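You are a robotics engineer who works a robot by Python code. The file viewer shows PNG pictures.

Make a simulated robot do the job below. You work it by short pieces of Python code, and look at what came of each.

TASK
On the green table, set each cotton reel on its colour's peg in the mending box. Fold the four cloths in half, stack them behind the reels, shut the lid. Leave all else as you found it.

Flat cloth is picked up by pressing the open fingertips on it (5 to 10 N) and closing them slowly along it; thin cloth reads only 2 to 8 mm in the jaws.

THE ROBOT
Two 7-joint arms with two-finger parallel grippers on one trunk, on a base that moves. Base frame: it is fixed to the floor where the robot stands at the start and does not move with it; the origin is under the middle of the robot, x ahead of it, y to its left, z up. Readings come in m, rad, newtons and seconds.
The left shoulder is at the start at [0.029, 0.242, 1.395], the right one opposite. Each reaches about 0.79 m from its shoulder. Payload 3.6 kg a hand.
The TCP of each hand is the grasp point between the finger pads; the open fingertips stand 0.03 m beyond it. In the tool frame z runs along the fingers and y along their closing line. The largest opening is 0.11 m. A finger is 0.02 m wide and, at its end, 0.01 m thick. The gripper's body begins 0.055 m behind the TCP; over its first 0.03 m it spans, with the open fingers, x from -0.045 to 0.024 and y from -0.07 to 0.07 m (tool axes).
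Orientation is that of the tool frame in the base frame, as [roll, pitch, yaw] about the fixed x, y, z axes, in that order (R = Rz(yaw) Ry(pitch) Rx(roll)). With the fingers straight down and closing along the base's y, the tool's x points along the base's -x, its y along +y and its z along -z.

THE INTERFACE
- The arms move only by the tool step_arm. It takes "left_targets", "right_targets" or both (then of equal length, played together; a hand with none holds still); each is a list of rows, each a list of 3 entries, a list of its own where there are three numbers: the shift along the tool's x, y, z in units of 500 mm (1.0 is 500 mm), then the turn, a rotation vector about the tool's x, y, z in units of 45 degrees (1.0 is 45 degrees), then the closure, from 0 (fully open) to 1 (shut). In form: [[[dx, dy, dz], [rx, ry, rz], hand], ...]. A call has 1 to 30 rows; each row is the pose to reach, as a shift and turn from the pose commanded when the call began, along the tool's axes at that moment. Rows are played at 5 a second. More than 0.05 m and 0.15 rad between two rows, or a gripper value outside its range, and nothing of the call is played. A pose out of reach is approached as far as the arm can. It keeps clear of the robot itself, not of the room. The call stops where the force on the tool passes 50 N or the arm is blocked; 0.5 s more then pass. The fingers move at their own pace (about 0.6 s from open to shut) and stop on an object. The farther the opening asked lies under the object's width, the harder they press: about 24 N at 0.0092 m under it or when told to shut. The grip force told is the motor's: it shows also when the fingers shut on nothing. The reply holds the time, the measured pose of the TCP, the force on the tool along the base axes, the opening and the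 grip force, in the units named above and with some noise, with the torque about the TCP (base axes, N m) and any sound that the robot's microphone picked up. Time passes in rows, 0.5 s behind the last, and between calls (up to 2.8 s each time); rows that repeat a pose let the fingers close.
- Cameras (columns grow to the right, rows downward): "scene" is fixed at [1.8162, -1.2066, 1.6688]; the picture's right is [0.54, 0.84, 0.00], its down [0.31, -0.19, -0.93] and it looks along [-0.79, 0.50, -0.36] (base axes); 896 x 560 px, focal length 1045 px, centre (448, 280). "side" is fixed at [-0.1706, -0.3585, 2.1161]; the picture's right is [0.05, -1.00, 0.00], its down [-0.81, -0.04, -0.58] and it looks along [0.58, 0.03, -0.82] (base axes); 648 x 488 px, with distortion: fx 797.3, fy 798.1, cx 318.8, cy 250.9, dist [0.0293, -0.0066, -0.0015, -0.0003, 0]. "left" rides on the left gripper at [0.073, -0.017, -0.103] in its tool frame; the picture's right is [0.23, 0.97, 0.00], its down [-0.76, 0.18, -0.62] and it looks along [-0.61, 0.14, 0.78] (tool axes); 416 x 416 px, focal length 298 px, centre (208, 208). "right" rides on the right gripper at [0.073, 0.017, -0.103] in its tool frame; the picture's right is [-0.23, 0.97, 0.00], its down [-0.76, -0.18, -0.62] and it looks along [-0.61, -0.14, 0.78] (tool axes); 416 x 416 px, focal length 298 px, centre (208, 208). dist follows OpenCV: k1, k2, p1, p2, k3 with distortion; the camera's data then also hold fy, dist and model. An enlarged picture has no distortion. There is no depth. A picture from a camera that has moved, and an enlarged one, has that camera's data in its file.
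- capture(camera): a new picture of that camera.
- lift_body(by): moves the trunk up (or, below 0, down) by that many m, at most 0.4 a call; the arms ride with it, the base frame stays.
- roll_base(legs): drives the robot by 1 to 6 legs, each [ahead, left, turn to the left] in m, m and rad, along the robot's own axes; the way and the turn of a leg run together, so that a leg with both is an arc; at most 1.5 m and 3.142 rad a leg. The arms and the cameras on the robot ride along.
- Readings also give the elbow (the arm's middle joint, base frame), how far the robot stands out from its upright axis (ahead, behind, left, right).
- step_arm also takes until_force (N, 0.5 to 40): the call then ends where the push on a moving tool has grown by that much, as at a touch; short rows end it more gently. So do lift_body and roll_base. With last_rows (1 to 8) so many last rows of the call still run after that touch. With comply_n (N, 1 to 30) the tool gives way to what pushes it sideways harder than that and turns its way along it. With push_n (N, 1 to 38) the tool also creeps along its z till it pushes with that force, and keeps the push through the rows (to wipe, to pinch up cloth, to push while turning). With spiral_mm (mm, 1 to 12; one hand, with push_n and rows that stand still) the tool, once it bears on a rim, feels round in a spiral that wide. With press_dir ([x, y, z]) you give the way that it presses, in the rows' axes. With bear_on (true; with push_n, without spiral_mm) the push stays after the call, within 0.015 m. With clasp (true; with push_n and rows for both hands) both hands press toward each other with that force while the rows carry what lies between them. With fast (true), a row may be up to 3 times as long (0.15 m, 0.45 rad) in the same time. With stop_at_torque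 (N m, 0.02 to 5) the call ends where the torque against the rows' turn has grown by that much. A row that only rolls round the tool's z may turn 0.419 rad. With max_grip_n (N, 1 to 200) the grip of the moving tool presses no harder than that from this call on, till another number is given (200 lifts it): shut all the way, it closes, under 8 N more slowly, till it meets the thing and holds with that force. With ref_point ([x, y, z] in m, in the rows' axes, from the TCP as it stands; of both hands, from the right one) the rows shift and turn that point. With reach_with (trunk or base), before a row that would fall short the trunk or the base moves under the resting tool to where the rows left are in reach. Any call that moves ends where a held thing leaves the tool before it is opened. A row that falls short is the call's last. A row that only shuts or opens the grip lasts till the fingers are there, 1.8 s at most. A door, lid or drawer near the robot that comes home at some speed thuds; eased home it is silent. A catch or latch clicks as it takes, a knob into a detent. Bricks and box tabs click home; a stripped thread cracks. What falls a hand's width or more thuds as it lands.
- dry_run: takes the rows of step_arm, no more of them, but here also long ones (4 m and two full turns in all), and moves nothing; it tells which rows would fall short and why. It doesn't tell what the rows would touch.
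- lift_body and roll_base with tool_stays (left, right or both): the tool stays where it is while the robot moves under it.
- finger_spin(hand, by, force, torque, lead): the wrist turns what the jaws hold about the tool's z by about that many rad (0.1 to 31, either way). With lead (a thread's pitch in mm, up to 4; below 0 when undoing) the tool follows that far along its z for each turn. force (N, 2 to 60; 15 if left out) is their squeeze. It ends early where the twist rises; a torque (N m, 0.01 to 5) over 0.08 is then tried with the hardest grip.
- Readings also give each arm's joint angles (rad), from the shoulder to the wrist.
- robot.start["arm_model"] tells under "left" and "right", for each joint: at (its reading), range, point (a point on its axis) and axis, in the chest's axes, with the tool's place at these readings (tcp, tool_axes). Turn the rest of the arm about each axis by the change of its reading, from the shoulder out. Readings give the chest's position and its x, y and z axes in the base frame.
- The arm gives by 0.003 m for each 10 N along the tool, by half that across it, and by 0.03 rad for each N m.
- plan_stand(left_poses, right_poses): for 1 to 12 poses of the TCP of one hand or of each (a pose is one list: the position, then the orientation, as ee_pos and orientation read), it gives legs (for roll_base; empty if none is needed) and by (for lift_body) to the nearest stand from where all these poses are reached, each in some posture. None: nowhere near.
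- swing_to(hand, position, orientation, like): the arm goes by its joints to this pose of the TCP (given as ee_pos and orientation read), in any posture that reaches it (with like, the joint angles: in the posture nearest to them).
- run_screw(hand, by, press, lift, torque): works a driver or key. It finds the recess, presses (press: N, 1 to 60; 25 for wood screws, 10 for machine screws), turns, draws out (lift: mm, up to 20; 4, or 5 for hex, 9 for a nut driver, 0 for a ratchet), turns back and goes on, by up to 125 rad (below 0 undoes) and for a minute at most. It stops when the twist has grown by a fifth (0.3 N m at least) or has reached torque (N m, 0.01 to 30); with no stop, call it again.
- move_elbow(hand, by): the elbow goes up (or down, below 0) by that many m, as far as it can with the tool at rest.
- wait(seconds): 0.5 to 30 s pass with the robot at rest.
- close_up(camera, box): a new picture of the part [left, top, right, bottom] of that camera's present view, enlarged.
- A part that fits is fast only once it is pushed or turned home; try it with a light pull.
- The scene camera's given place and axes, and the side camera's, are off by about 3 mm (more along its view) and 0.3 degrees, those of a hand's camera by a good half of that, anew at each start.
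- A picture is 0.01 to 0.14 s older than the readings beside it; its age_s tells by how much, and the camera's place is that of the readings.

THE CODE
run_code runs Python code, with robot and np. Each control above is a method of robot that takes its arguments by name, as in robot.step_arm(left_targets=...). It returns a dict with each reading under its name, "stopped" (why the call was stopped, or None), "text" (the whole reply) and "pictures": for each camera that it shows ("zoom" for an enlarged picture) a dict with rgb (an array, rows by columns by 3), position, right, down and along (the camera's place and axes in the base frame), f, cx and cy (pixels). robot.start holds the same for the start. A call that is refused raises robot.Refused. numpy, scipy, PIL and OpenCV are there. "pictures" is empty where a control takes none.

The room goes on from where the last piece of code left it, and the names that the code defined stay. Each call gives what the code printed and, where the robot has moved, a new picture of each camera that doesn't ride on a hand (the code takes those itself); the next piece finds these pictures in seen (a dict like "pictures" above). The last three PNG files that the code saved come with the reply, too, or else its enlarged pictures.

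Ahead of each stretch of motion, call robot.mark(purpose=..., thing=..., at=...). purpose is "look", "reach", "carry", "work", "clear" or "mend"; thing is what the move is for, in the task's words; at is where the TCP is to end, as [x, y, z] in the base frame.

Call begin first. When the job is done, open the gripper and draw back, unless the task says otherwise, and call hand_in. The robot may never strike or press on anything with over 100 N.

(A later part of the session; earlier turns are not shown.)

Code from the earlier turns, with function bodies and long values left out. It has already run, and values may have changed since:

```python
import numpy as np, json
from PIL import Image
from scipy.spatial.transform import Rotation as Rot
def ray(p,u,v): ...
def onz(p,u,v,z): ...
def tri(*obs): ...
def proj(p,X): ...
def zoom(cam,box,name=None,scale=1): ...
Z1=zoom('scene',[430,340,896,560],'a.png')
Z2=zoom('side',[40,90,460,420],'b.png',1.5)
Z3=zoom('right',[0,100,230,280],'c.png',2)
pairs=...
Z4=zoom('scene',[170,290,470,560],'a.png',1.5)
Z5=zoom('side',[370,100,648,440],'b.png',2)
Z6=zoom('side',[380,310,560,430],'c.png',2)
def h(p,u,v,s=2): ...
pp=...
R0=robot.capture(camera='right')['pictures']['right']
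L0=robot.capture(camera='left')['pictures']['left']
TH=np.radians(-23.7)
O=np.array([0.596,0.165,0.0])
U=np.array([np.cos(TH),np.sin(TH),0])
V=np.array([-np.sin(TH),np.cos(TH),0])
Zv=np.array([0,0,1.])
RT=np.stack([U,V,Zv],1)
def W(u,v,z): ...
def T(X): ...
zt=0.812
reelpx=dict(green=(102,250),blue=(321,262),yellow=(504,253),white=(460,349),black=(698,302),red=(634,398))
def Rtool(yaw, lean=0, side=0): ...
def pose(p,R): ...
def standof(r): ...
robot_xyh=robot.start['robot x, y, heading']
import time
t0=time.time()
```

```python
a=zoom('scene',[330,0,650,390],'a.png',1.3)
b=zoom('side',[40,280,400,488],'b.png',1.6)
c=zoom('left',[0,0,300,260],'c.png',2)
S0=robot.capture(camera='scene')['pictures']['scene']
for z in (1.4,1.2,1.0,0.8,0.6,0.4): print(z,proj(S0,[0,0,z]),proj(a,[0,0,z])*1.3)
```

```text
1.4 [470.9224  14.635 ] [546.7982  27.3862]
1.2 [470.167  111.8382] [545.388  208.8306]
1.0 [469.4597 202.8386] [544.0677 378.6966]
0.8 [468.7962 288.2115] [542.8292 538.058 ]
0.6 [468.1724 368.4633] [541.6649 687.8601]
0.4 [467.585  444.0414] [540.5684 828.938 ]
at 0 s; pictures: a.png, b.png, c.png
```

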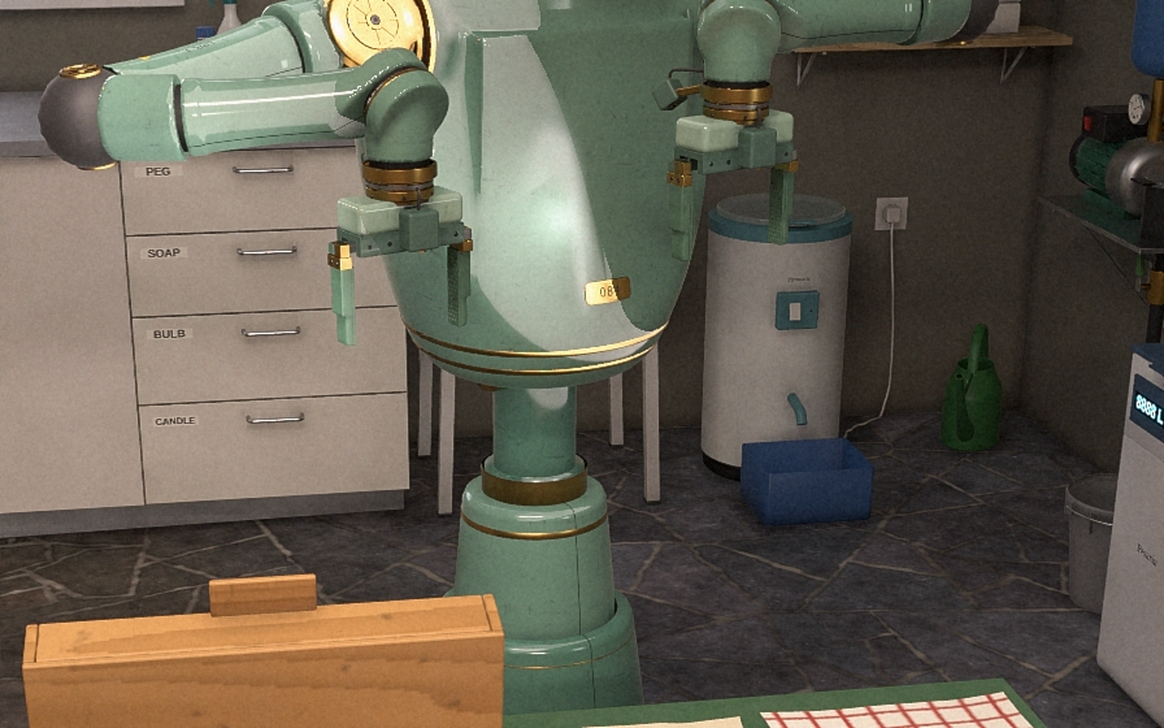

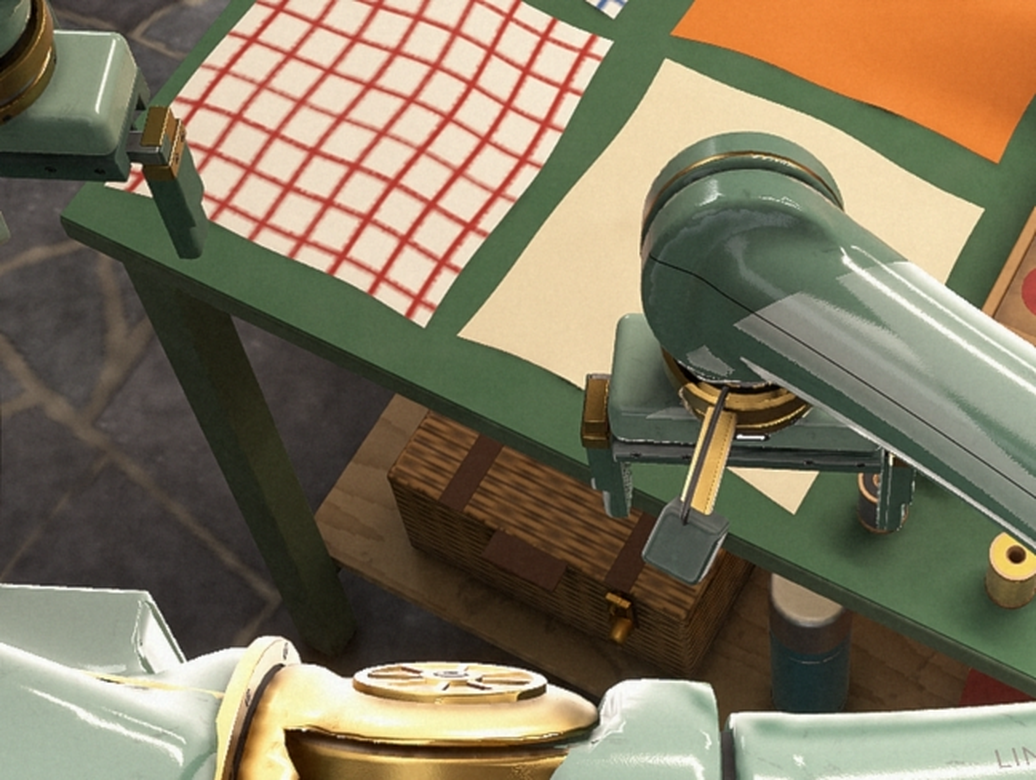

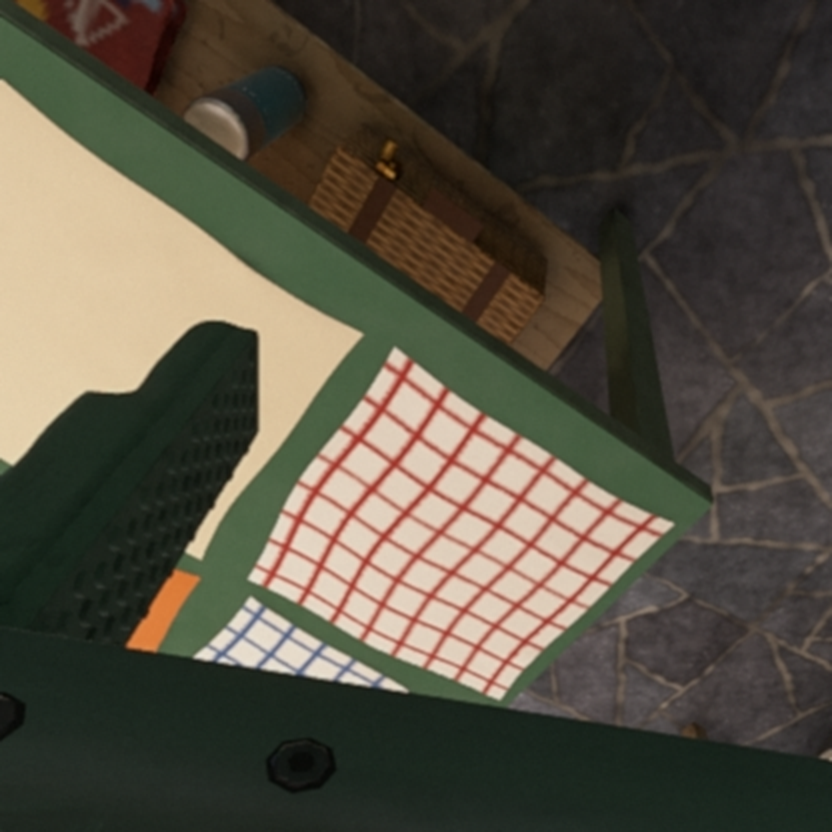

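```python
Rd=np.diag([-1.,1,-1])
for z in (1.2,1.05,0.95,0.85,0.75,0.65):
    lo,hi=0.4,1.2;best=None
    for i in range(7):
        x=(lo+hi)/2
        r=robot.plan_stand(left_poses=[pose([x,0.242,z],Rd)])
        if r.get('legs')==[]: lo=x;best=r['by']
        else: hi=x
    print(z,round(lo,3),best)
for nm,top,bot in (('green',(102,250),(142,215)),('blue',(321,262),(347,226)),('yel',(504,253),(517,216))):
    B=onz(Z3,bot[0]/2,bot[1]/2,zt);o,d=ray(Z3,top[0]/2,top[1]/2)
    t=((B-o)[:2]@d[:2])/(d[:2]@d[:2]);print(nm,T(B),T(o+t*d))
print(np.linalg.norm(onz(Z6,28/2,885/2,0.855)-onz(Z6,160/2,885/2,0.855)),np.linalg.norm(onz(Z6,71/2,881/2,0.855)-onz(Z6,120/2,881/2,0.855)),np.linalg.norm(onz(Z6,359/2,300/2,0.87)-onz(Z6,382/2,306/2,0.87)))
```

```text
1.2 0.519 -0.1
1.05 0.525 -0.1
0.95 0.55 -0.2
0.85 0.588 -0.3
0.75 0.675 -0.5
0.65 0.681 -0.5
green [ 0.0792 -0.8434  0.812 ] [ 0.0786 -0.8441  0.8501]
blue [ 0.067  -0.7477  0.812 ] [ 0.0668 -0.7481  0.8498]
yel [ 0.0468 -0.668   0.812 ] [ 0.0471 -0.6671  0.8497]
0.030705410173911322 0.011403088256624797 0.005746939116093666
at 0 s; pictures: scene, side
```

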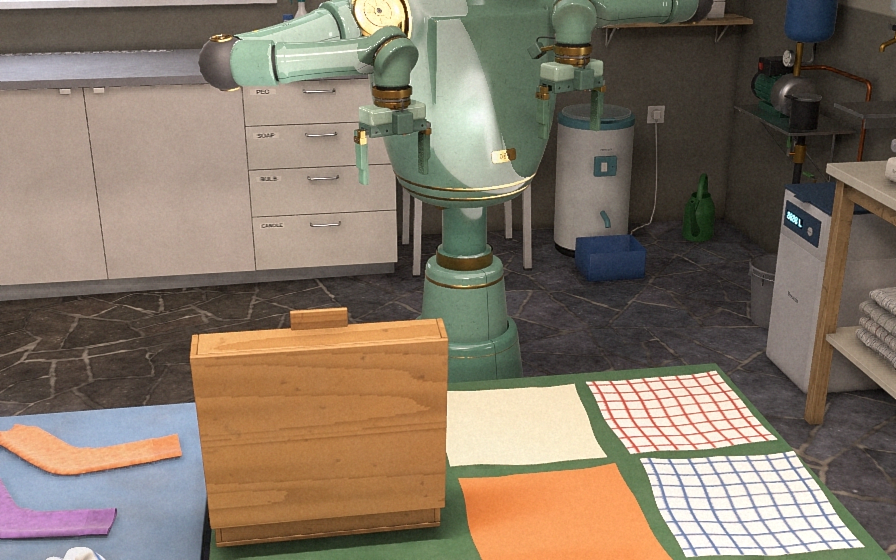

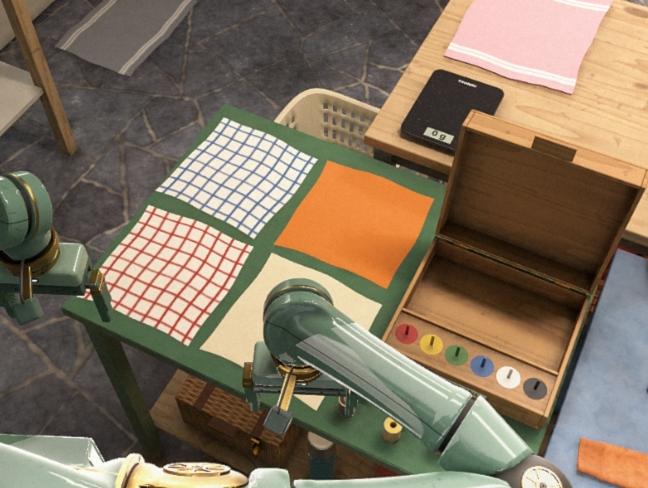

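```python
ST=dict(robot.start)
CMD={h:dict(p=np.array(ST[h+'_ee_pos']),R=Rot.from_euler('xyz',ST[h+'_orientation']).as_matrix(),g=0.0) for h in('left','right')}
def meas(h,r=None):
    r=r or ST
    return np.array(r[h+'_ee_pos']),Rot.from_euler('xyz',r[h+'_orientation']).as_matrix()
def row(h,p,R,g):
    c=CMD[h]
    return [list(map(float,c['R'].T@(p-c['p'])/0.5)),list(map(float,Rot.from_matrix(c['R'].T@R).as_rotvec()/(np.pi/4))),float(np.clip(g,0,1))]
for x in (0.56,0.59,0.61,0.63,0.65):
    r=robot.dry_run(left_targets=[row('left',np.array([x,0.242,1.2]),Rd,0)])
    print(x,r['text'][:600]);
print(r.keys())
```

```text
0.56 every row is in reach
0.59 every row is in reach
0.61 every row is in reach
0.63 every row is in reach
0.65 left hand would fall short: row 1 (row 1: the arm is stretched; short by 0.023 m and 0.0 rad; no clear posture reaches the last pose from here; it does with the base 0.1 m ahead and 0.0 to the left; it does with the tool turned by [0.367, -0.367, 0.0] rad about the base axes; with reach_with the robot looks for a place from which the rows are in reach)
dict_keys(['stopped', 'text', 'left hand would fall short', 'pictures'])
at 0 s; pictures: scene, side
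```

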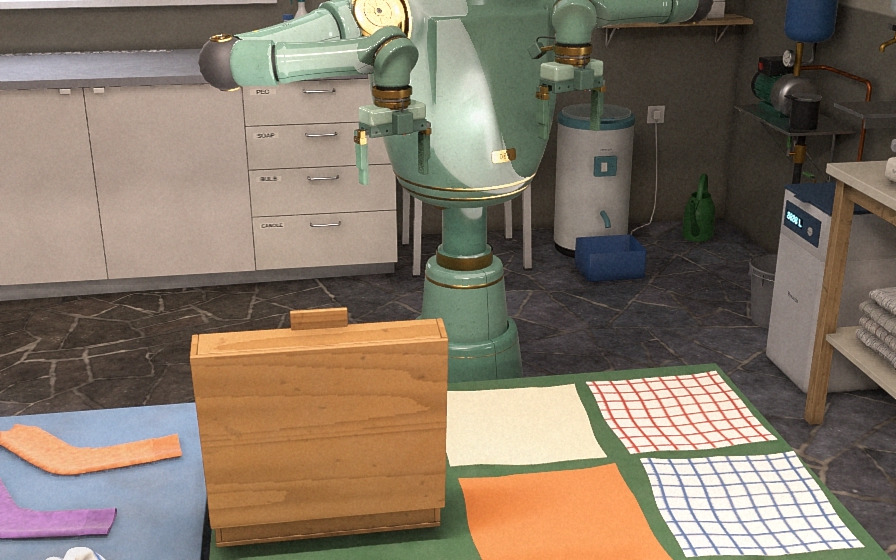

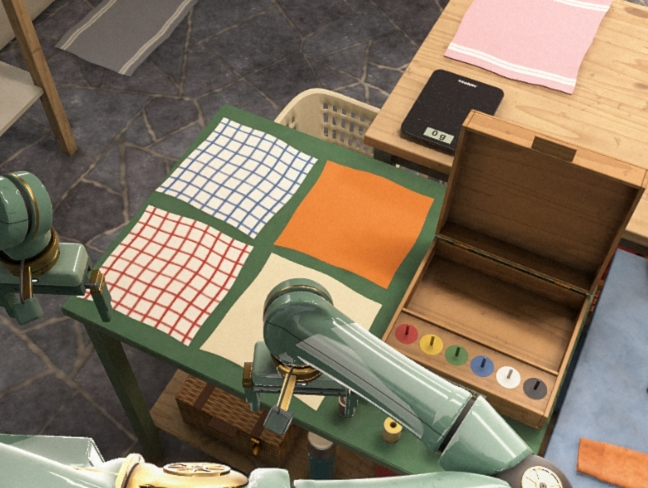

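```python
def upd(r,sync=()):
    global ST
    ST={**ST,**{k:v for k,v in r.items() if k!='pictures'}}
    for h in sync:
        CMD[h]['p'],CMD[h]['R']=meas(h)
    return r
def leg_to(u,v,hd=0):
    x,y,a=ST['robot x, y, heading'];P=W(u,v,0);t=TH+np.radians(hd)-a
    d=Rot.from_euler('z',-a).apply(P-np.array([x,y,0]))
    if abs(t)>1e-4: d=Rot.from_euler('z',-t/2).apply(d)*(t/2)/np.sin(t/2)
    return [float(d[0]),float(d[1]),float(t)]
def ang(R):
    Rl=RT.T@R; return np.round(Rl[:,2],3),round(float(np.degrees(np.arctan2(-Rl[0,1],Rl[1,1]))),1)
def show(hs=('left','right')):
    x,y,a=ST['robot x, y, heading']
    print('t',ST['clock'],'stopped',ST['stopped'],'base',T([x,y,0])[:2],round(np.degrees(a-TH),2),'chest',T(ST['chest position']))
    for h in hs:
        p,R=meas(h);print(h,T(p),ang(R),'open',ST[h+'_opening'],'gf',ST[h+'_finger_force'],'F',RT.T@np.array(ST[h+'_wrist_force']),'elb',T(ST[h+'_elbow']),'q',ST[h+'_joint angles'])
l=leg_to(-0.28,-0.57);print(l)
robot.mark(purpose='reach',thing='cotton reels',at=list(map(float,W(-0.025,-0.89,0.99))))
r=upd(robot.roll_base(legs=[l]),('left','right'));print(r['text']);show()
```

```text
[0.1571642106743848, -0.21860696612733213, -0.41664303272265607]
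clock: 2.5
left_ee_pos: [0.4285, -0.3888, 1.2419]
left_orientation: [-3.138, 0.007, 2.728]
left_wrist_force: [-0.1, 0.1, -0.3]
left_ft_torque: [-0.01, -0.01, 0.0]
left_opening: 0.1099
left_finger_force: 0.1
left_joint angles: [1.719, 0.244, -1.58, 1.874, 2.288, -1.887, 2.234]
left_elbow: [0.5331, -0.119, 1.433]
right_ee_pos: [0.2114, -0.644, 1.1871]
right_orientation: [-3.137, -0.002, 2.725]
right_wrist_force: [0.1, 0.2, 0.0]
right_ft_torque: [-0.04, 0.02, -0.01]
right_opening: 0.1099
right_finger_force: 0.1
right_joint angles: [0.524, 1.44, -0.536, 2.52, 2.152, -2.026, 1.686]
right_elbow: [-0.042, -0.7809, 1.3579]
trunk travel left (down, up): [-0.509, 0.254]
robot x, y, heading: [0.108, -0.2495, -0.413]
stands out: [0.41, 0.3, 0.34, 0.62]
chest position: [0.1169, -0.2503, 1.3953]
chest axes: [[0.9147, -0.4035, -0.025], [0.4036, 0.9149, -0.0006], [0.0231, -0.0096, 0.9997]]
t 2.5 stopped None base [-0.2802 -0.5757] 0.04 chest [-0.2718 -0.5728  1.3953]
left [ 0.0692 -0.5744  1.2419] (array([ 0.007, -0.004, -1.   ]), 0.0) open 0.1099 gf 0.1 F [-0.1318  0.0514 -0.3   ] elb [ 0.0566 -0.2853  1.433 ] q [1.719, 0.244, -1.58, 1.874, 2.288, -1.887, 2.234]
right [-0.027  -0.8954  1.1871] (array([-0.002, -0.005, -1.   ]), -0.2) open 0.1099 gf 0.1 F [0.0112 0.2233 0.    ] elb [-0.204  -1.1226  1.3579] q [0.524, 1.44, -0.536, 2.52, 2.152, -2.026, 1.686]
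at 2 s; pictures: scene, side
```

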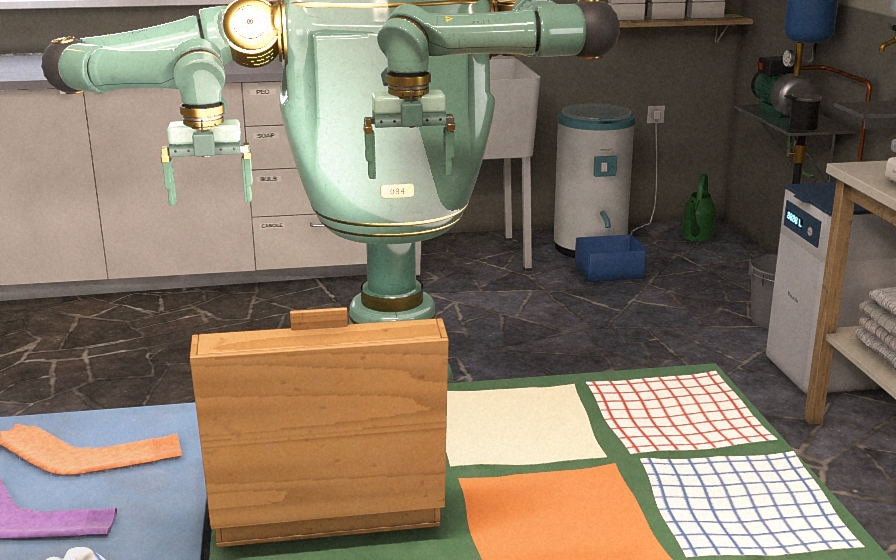

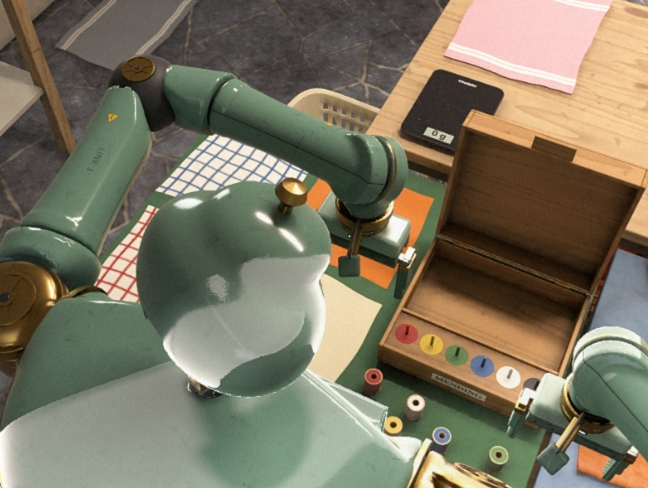

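```python
def cap(c,name=None,s=2):
    p=robot.capture(camera=c)['pictures'][c]
    if name: Image.fromarray(p['rgb']).resize((int(p['rgb'].shape[1]*s),int(p['rgb'].shape[0]*s)),Image.LANCZOS).save(name)
    return p
def zoomat(c,X,half,name=None,s=2):
    p=cap(c);u,v=proj(p,X);H,Wd=p['rgb'].shape[:2]
    u=np.clip(u,half,Wd-half);v=np.clip(v,half,H-half)
    return zoom(c,[int(round(u-half)),int(round(v-half)),int(round(u+half)),int(round(v+half))],name,s)
L1=cap('left');R1=cap('right')
L1z=zoomat('left',W(0.13,-0.73,0.86),105,'a.png')
R1z=zoomat('right',W(0.13,-0.73,0.86),105,'b.png')
S1z=zoom('side',[350,310,570,480],'c.png',2)
r=upd(robot.lift_body(by=-0.2),('left','right'));print(r['text']);show()
```

```text
clock: 5.5
left_ee_pos: [0.4283, -0.3897, 1.0425]
left_orientation: [-3.138, 0.01, 2.726]
left_wrist_force: [-0.1, 0.0, -0.2]
left_ft_torque: [0.0, -0.01, 0.0]
left_opening: 0.1099
left_finger_force: 0.0
left_joint angles: [2.19, 0.188, -1.881, 2.014, 2.323, -1.412, 2.089]
left_elbow: [0.54, -0.1389, 1.3291]
right_ee_pos: [0.2253, -0.6512, 0.9615]
right_orientation: [-3.135, -0.117, 2.724]
right_wrist_force: [0.0, -0.2, 0.0]
right_ft_torque: [0.02, -0.01, -0.01]
right_opening: 0.1099
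right_finger_force: 0.1
right_joint angles: [0.529, 1.442, -0.534, 2.524, 2.159, -2.03, 1.693]
right_elbow: [-0.009, -0.7961, 1.151]
trunk travel left (down, up): [-0.309, 0.454]
robot x, y, heading: [0.1081, -0.2496, -0.413]
stands out: [0.43, 0.3, 0.34, 0.62]
chest position: [0.1548, -0.268, 1.1952]
chest axes: [[0.9059, -0.3997, -0.1401], [0.4037, 0.9149, 0.0002], [0.1282, -0.0567, 0.9901]]
the right hand was carried 0.016 m aside
t 5.5 stopped None base [-0.2801 -0.5757] 0.04 chest [-0.2299 -0.5738  1.1952]
left [ 0.0694 -0.5753  1.0425] (array([ 0.01 , -0.004, -1.   ]), -0.1) open 0.1099 gf 0.0 F [-0.0916 -0.0402 -0.2   ] elb [ 0.0709 -0.3008  1.3291] q [2.19, 0.188, -1.881, 2.014, 2.323, -1.412, 2.089]
right [-0.0114 -0.8964  0.9615] (array([-0.117, -0.006, -0.993]), -0.2) open 0.1099 gf 0.1 F [ 0.0804 -0.1831  0.    ] elb [-0.1677 -1.1232  1.151 ] q [0.529, 1.442, -0.534, 2.524, 2.159, -2.03, 1.693]
at 6 s; pictures: scene, side, a.png, b.png, c.png
```

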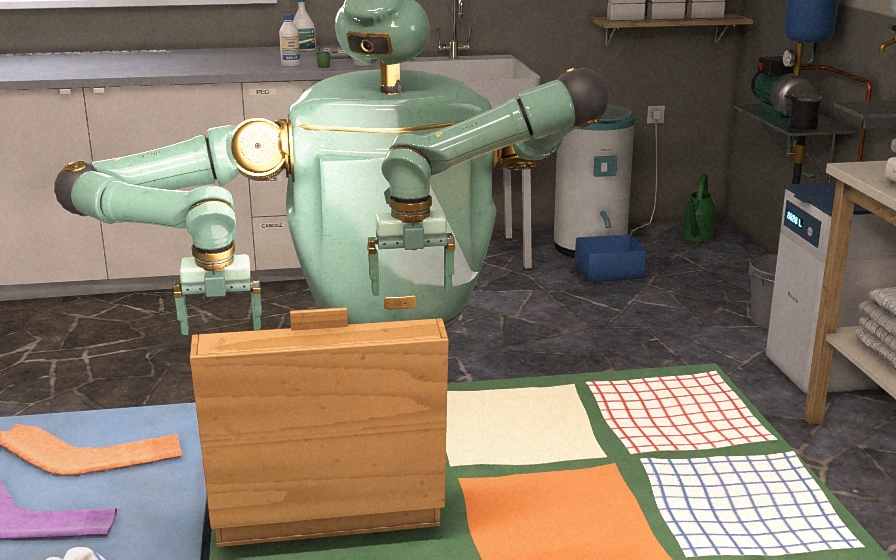

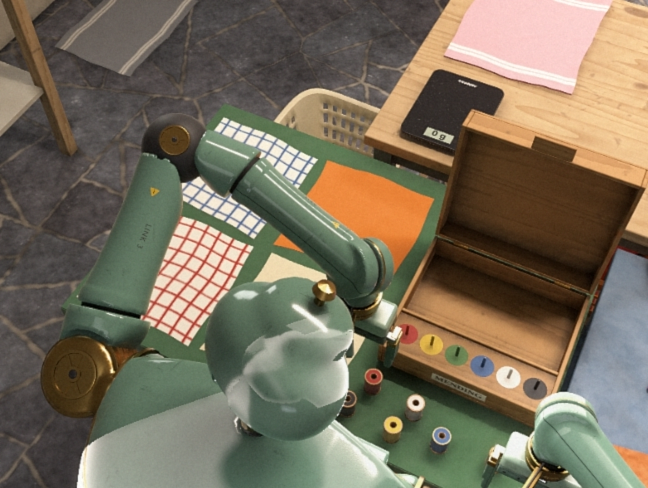

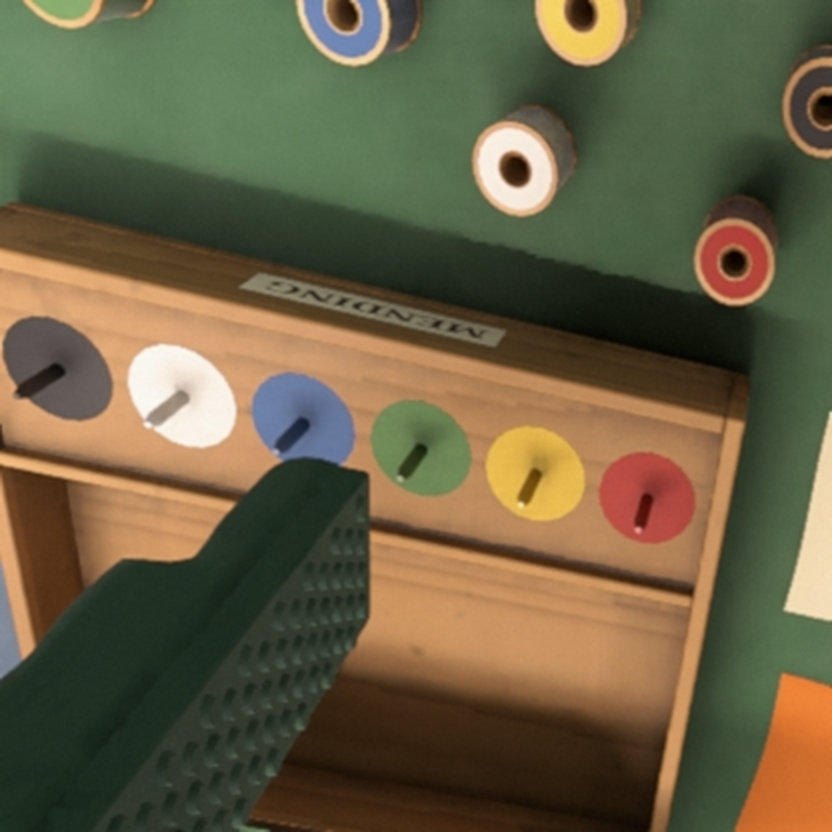

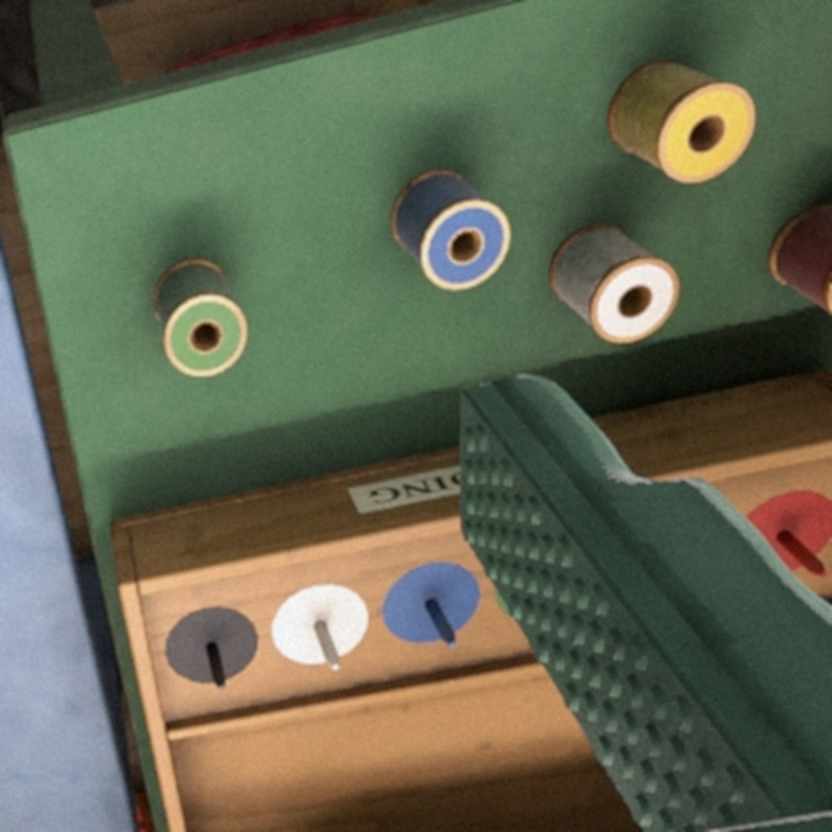

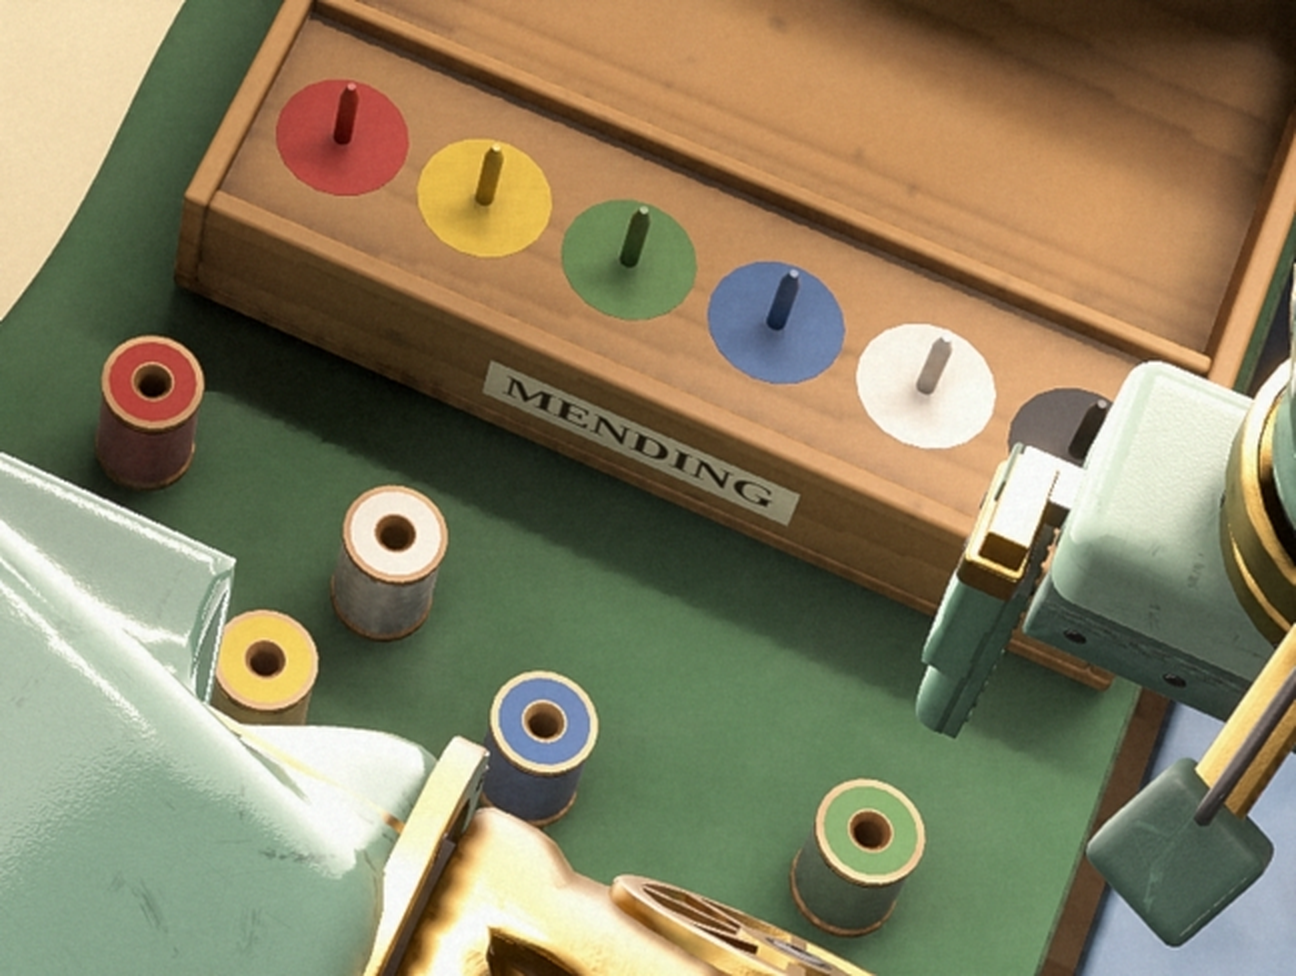

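```python
L2=cap('left','a.png');R2=cap('right','b.png')
L2z=zoomat('left',W(0.2,-0.68,0.87),100,'c.png')
obs={
'white':[h(L1z,515,169),h(R1z,635,301),h(Z3,460,349)],
'blue':[h(L1z,343,13),h(R1z,465,245),h(Z3,321,262)],
'yellow':[h(L1z,582,13),h(R1z,706,134),h(Z3,504,253)],
'red':[h(L1z,734,262),h(Z3,634,398)],
'green':[h(R1z,205,336),h(Z3,102,250)],
'black':[h(L1z,824,108),h(Z3,698,302)],
'pk_b':[h(L1z,57,369),h(R1z,211,645),h(Z3,112,490)],
'pk_t':[h(L1z,18,394),h(R1z,221,685),h(Z3,86,526)],
'pw_b':[h(L1z,182,396),h(R1z,320,624)],
'pw_t':[h(L1z,148,425),h(R1z,335,666)],
'pb_b':[h(L1z,303,422),h(R1z,431,603)],
'pb_t':[h(L1z,277,451),h(R1z,452,644)],
'pr_b':[h(L1z,647,497),h(Z3,577,550)],
'pr_t':[h(L1z,641,530),h(Z3,572,588)],
'boxfrb':[h(L1z,10,203),h(R1z,112,522),h(Z3,70,358)],
}
for k,o in obs.items():
    X,e=tri(*o);print(k,T(X),np.round(e,4))
```

```text
white [ 0.1041 -0.686   0.8446] [0.0023 0.003  0.0009]
blue [ 0.0685 -0.7483  0.8454] [0.0025 0.0031 0.0013]
yellow [ 0.0498 -0.667   0.8435] [0.0023 0.0028 0.0012]
red [ 0.1209 -0.6005  0.8398] [0.0006 0.0006]
green [ 0.0767 -0.844   0.8504] [0.0015 0.0015]
black [ 0.0614 -0.5773  0.8392] [0.0003 0.0003]
pk_b [ 0.2176 -0.861   0.8546] [0.0026 0.0034 0.0011]
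pk_t [ 0.2178 -0.8607  0.8838] [0.0026 0.003  0.0005]
pw_b [ 0.2183 -0.8125  0.8522] [0.0029 0.0029]
pw_t [ 0.2189 -0.8125  0.8836] [0.003 0.003]
pb_b [ 0.2184 -0.7642  0.8518] [0.0028 0.0028]
pb_t [ 0.2189 -0.7639  0.8827] [0.0027 0.0027]
pr_b [ 0.2238 -0.6202  0.8459] [0.0003 0.0003]
pr_t [ 0.2269 -0.6191  0.8728] [0.0003 0.0003]
boxfrb [ 0.1722 -0.895   0.8075] [0.0026 0.0032 0.0013]
at 6 s; pictures: a.png, b.png, c.png
```

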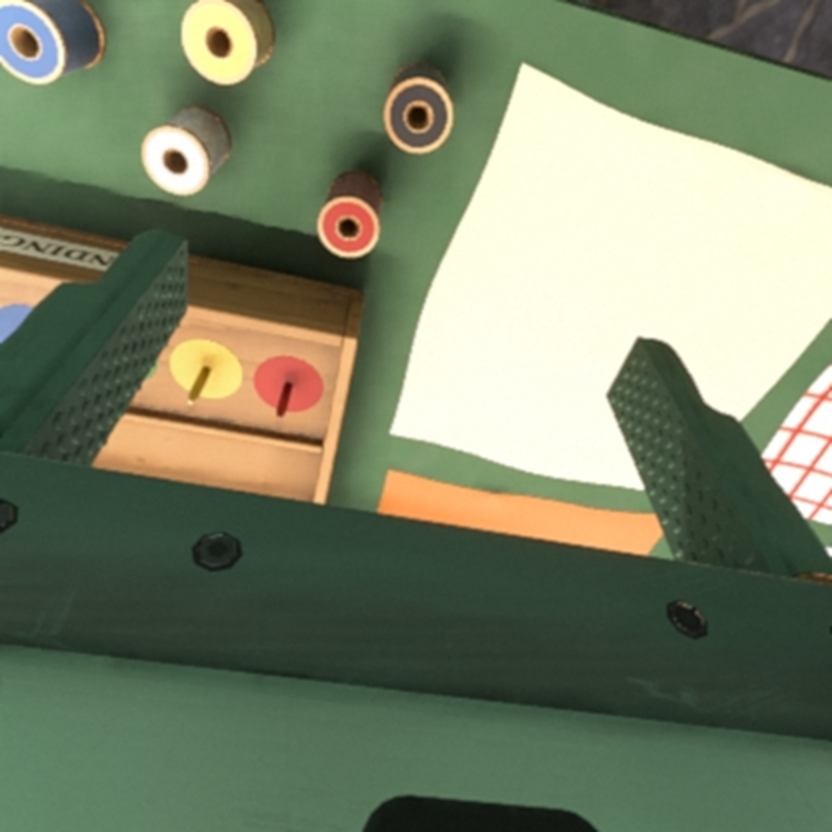

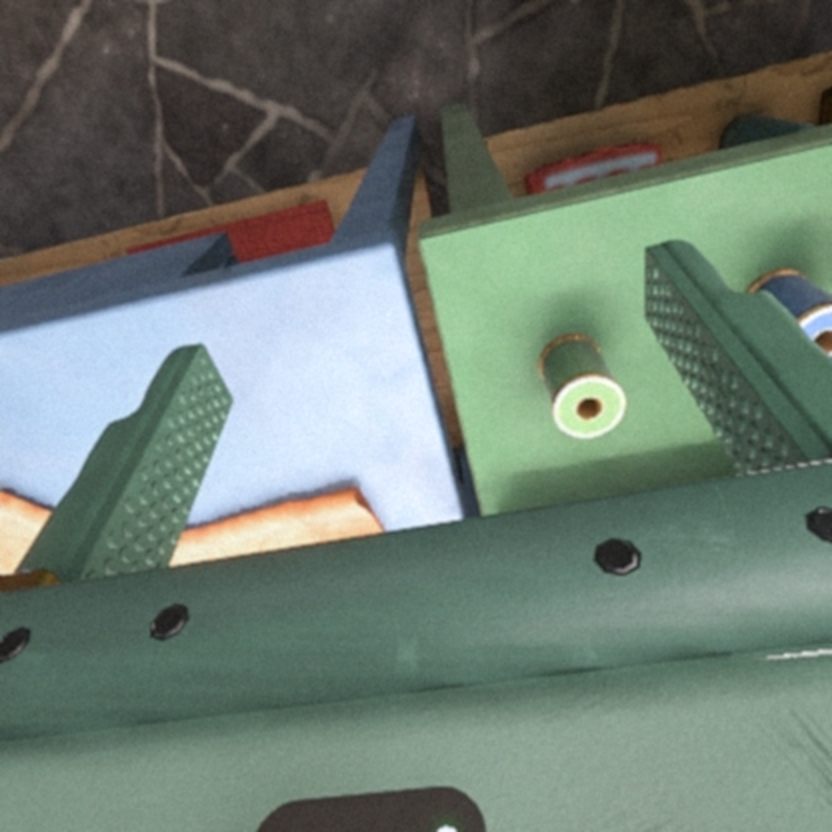

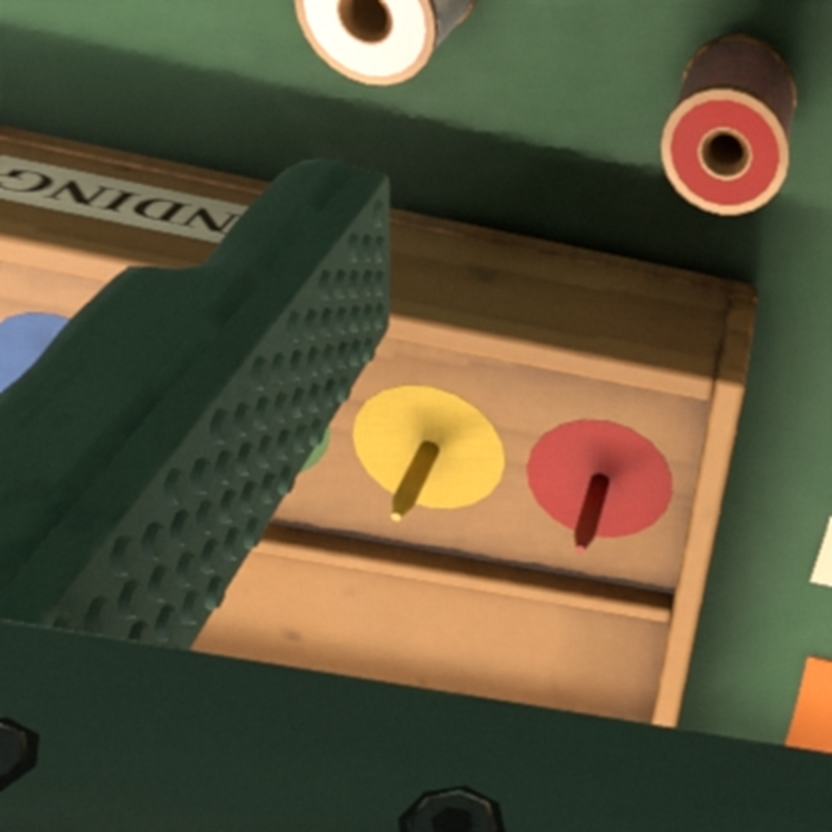

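```python
from scipy.interpolate import PchipInterpolator
from scipy.spatial.transform import Slerp
def gof(w): return 1-w/0.11
def mkpath(hn,wps):
    # wps: list of (p,R,g[,s]); None keeps the last
    P=[CMD[hn]['p']];Rs=[CMD[hn]['R']];G=[CMD[hn]['g']];S=[0.]
    for w in wps:
        P.append(P[-1] if w[0] is None else np.array(w[0],float));Rs.append(Rs[-1] if w[1] is None else w[1]);G.append(G[-1] if w[2] is None else w[2])
        S.append(w[3] if len(w)>3 else S[-1]+max(np.linalg.norm(P[-1]-P[-2]),0.25*Rot.from_matrix(Rs[-2].T@Rs[-1]).magnitude(),1e-4))
    S=np.array(S)/S[-1]
    fp=PchipInterpolator(S,np.array(P));sl=Slerp(S,Rot.from_matrix(np.array(Rs)))
    return lambda s:(fp(s),sl(np.clip(s,0,1)),np.interp(s,S,G))
def mkrows(paths,v=0.045,w=0.14,nmin=1,ease=True,hold=0):
    s=np.linspace(0,1,400);c=np.zeros(399)
    for f in paths.values():
        p,R,g=f(s)
        c=np.maximum(c,np.maximum(np.linalg.norm(np.diff(p,axis=0),axis=1)/v,(R[:-1].inv()*R[1:]).magnitude()/w))
    c=np.r_[0,np.cumsum(c+1e-9)];tot=c[-1]
    n=max(nmin,int(np.ceil(tot-1e-6)),1)
    wt=np.ones(n)
    if ease and tot>1.5:
        n=max(nmin,int(np.ceil(tot+1.0)));wt=np.ones(n);wt[0]=0.6;wt[-1]=0.4
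    ss=np.interp(np.cumsum(wt)/wt.sum()*tot,c,s);ss[-1]=1
    out={}
    for hn,f in paths.items():
        p,R,g=f(ss);Rm=R.as_matrix()
        rows=[row(hn,p[i],Rm[i],g[i]) for i in range(n)]
        out[hn+'_targets']=rows+[rows[-1]]*hold
    return out
def go(left=None,right=None,v=0.045,w=0.14,nmin=1,ease=True,hold=0,dry=False,quiet=False,sync=True,**kw):
    wp={k:x for k,x in(('left',left),('right',right)) if x is not None}
    paths={k:mkpath(k,x) for k,x in wp.items()}
    rows=mkrows(paths,v,w,nmin,ease,hold)
    n=len(list(rows.values())[0])
    if dry:
        print(n,'rows:',robot.dry_run(**rows)['text']);return
    r=robot.step_arm(**rows,**kw)
    upd(r,tuple(wp) if (sync or r['stopped']) else ())
    for k,f in paths.items():
        p,R,g=f(1.0)
        if not r['stopped']: CMD[k]['g']=float(g)
        if not(sync or r['stopped']): CMD[k]['p'],CMD[k]['R']=p,R.as_matrix()
    extra=[l for l in r['text'].split('\n') if not l.startswith(('clock','left_','right_','trunk travel','robot x','stands out','chest '))]
    if not quiet: print(n,'rows',extra);show(tuple(wp))
    return r
for hn,P_,pts in (('right',R2,{(0.01,-0.055):(204,345),(-0.01,-0.055):(233,400),(0.01,0.055):(645,248),(-0.01,0.055):(644,313)}),('left',L2,{(0.01,-0.055):(187,241),(-0.01,-0.055):(187,305),(0.01,0.055):(638,338),(-0.01,0.055):(608,394)})):
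    p,R=meas(hn)
    for (x,y),uv in pts.items(): print(hn,x,y,proj(P_,p+R@np.array([x,y,0.03]))*2,uv)
Rr=Rtool(115)
wl=[(W(0.15,-0.30,1.02),Rtool(-90),gof(0.06))]
wr=[(W(0.09,-0.80,0.98),Rtool(50),gof(0.08)),(W(0.116,-0.602,0.93),Rr,gof(0.05))]
go(wl,wr,dry=True)
```

```text
right 0.01 -0.055 [195.2821 327.729 ] (204, 345)
right -0.01 -0.055 [228.0979 389.4418] (233, 400)
right 0.01 0.055 [637.4018 232.4522] (645, 248)
right -0.01 0.055 [637.5077 308.4423] (644, 313)
left 0.01 -0.055 [190.1825 236.5564] (187, 241)
left -0.01 -0.055 [190.3615 311.3831] (187, 305)
left 0.01 0.055 [627.7891 330.7484] (638, 338)
left -0.01 0.055 [595.9441 391.6556] (608, 394)
16 rows: every row is in reach
at 6 s; pictures: scene, side
```

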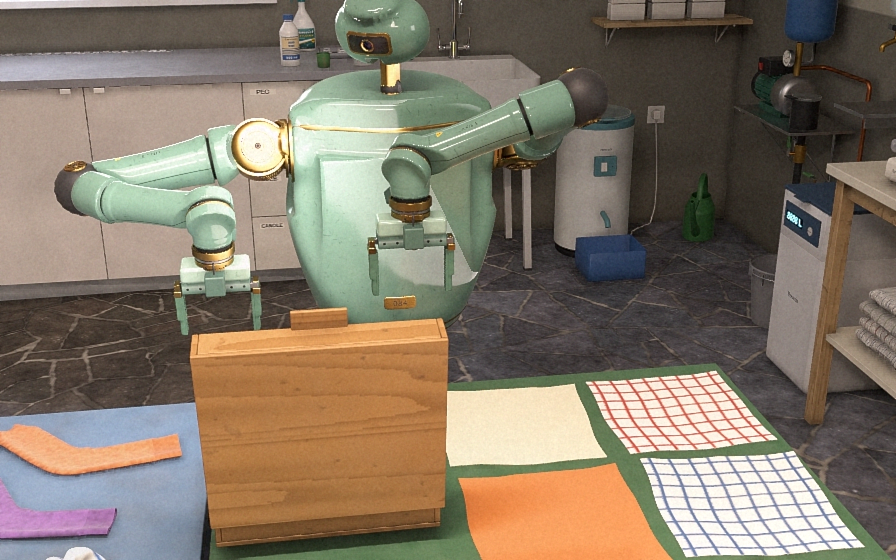

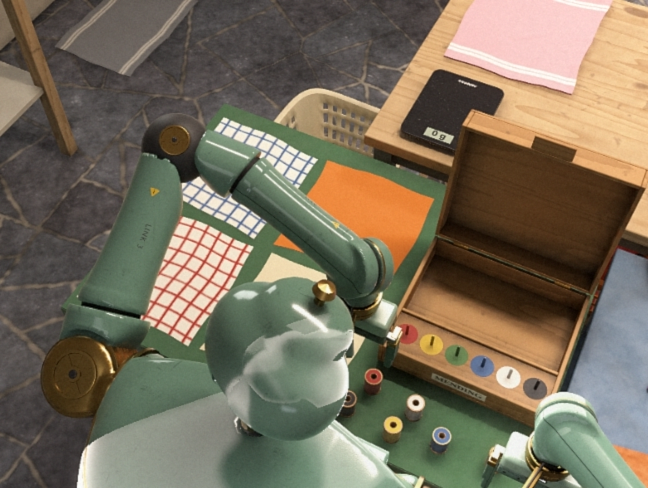

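```python
def mark(purpose,thing,p): robot.mark(purpose=purpose,thing=thing,at=list(map(float,p)))
mark('reach','red cotton reel',W(0.116,-0.602,0.85))
go(wl,wr)
R3=cap('right','a.png')
R3z=zoom('right',[110,60,310,260],'b.png')
```

```text
16 rows ["left joints allow a turn about the tool's z of: [3.665, -3.316]", "right joints allow a turn about the tool's z of: [2.967, -3.491]"]
t 9.8 stopped None base [-0.2801 -0.5757] 0.04 chest [-0.2295 -0.5735  1.1951]
left [ 0.149  -0.2997  1.0198] (array([-0.005, -0.002, -1.   ]), -89.7) open 0.0612 gf 0.1 F [-0.0916 -0.0402 -0.1   ] elb [-0.0327 -0.0745  1.215 ] q [1.859, 1.058, -1.689, 2.053, 2.243, -1.878, 0.026]
right [ 0.1163 -0.6017  0.9296] (array([-0.004,  0.   , -1.   ]), 114.8) open 0.051 gf 0.1 F [ 0.1831  0.0804 -0.1   ] elb [ 0.0568 -0.8736  1.04  ] q [1.161, 0.272, -1.211, 1.897, 2.046, -2.435, 0.38]
at 10 s; pictures: scene, side, a.png, b.png
```

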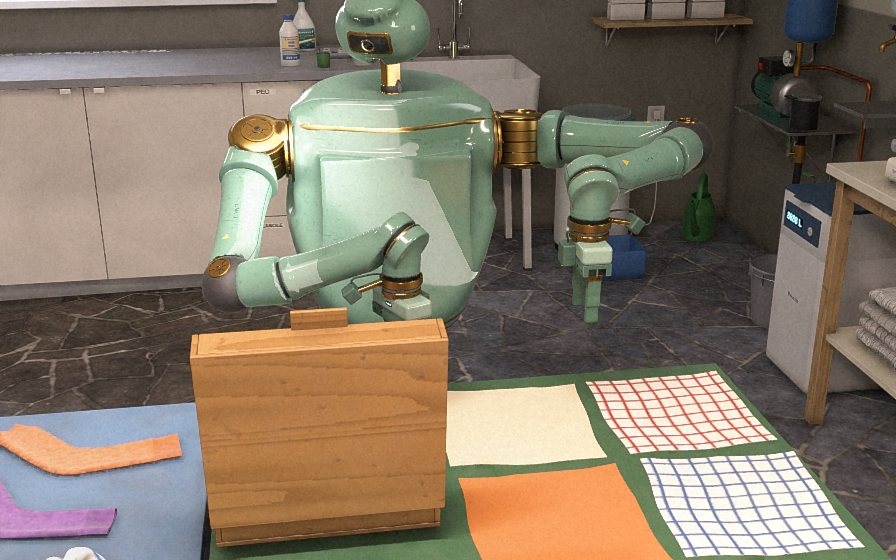

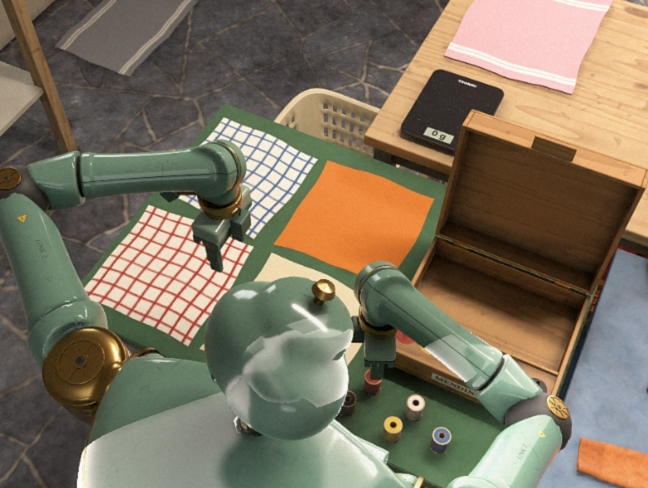

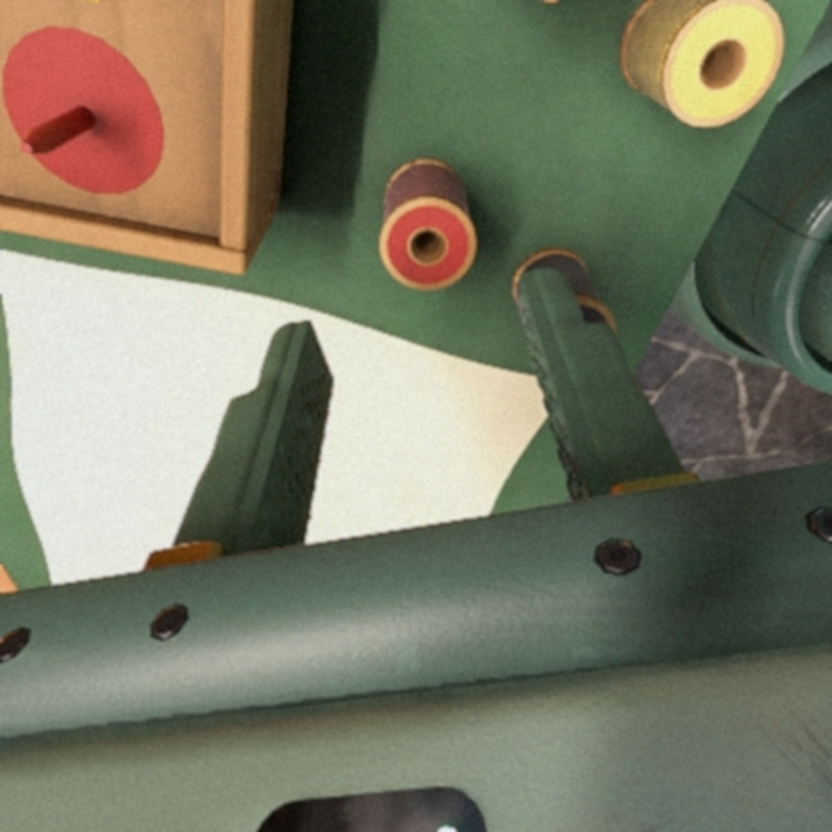

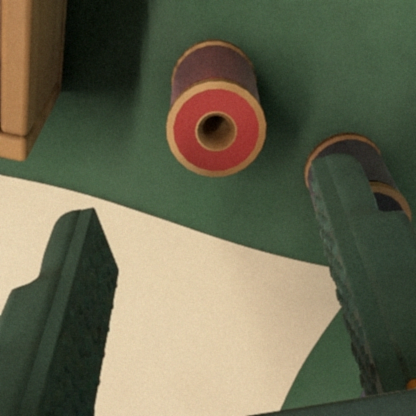

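```python
from scipy.optimize import least_squares
def tag(P_,hn):
    P_=dict(P_);P_['tcp']=meas(hn);P_['w']=ST[hn+'_opening'];P_['hand']=hn;return P_
Za=tag(zoom('right',[125,145,195,215],'a.png'),'right')
Zb=tag(zoom('right',[235,110,305,180],'b.png'),'right')
Zc=tag(zoom('right',[180,75,250,145],'c.png'),'right')
p,R=meas('right')
for y,z_ in((-1,Za),(1,Zb)):
  for x in(0.01,-0.01): print(x,y,proj(z_,p+R@np.array([x,y*0.0255,0.03]))*2)
```

```text
0.01 -1 [341.3617  70.8113]
-0.01 -1 [490.6382 459.4923]
0.01 1 [251.7316 225.0032]
-0.01 1 [311.1493 652.9099]
at 10 s; pictures: a.png, b.png, c.png
```

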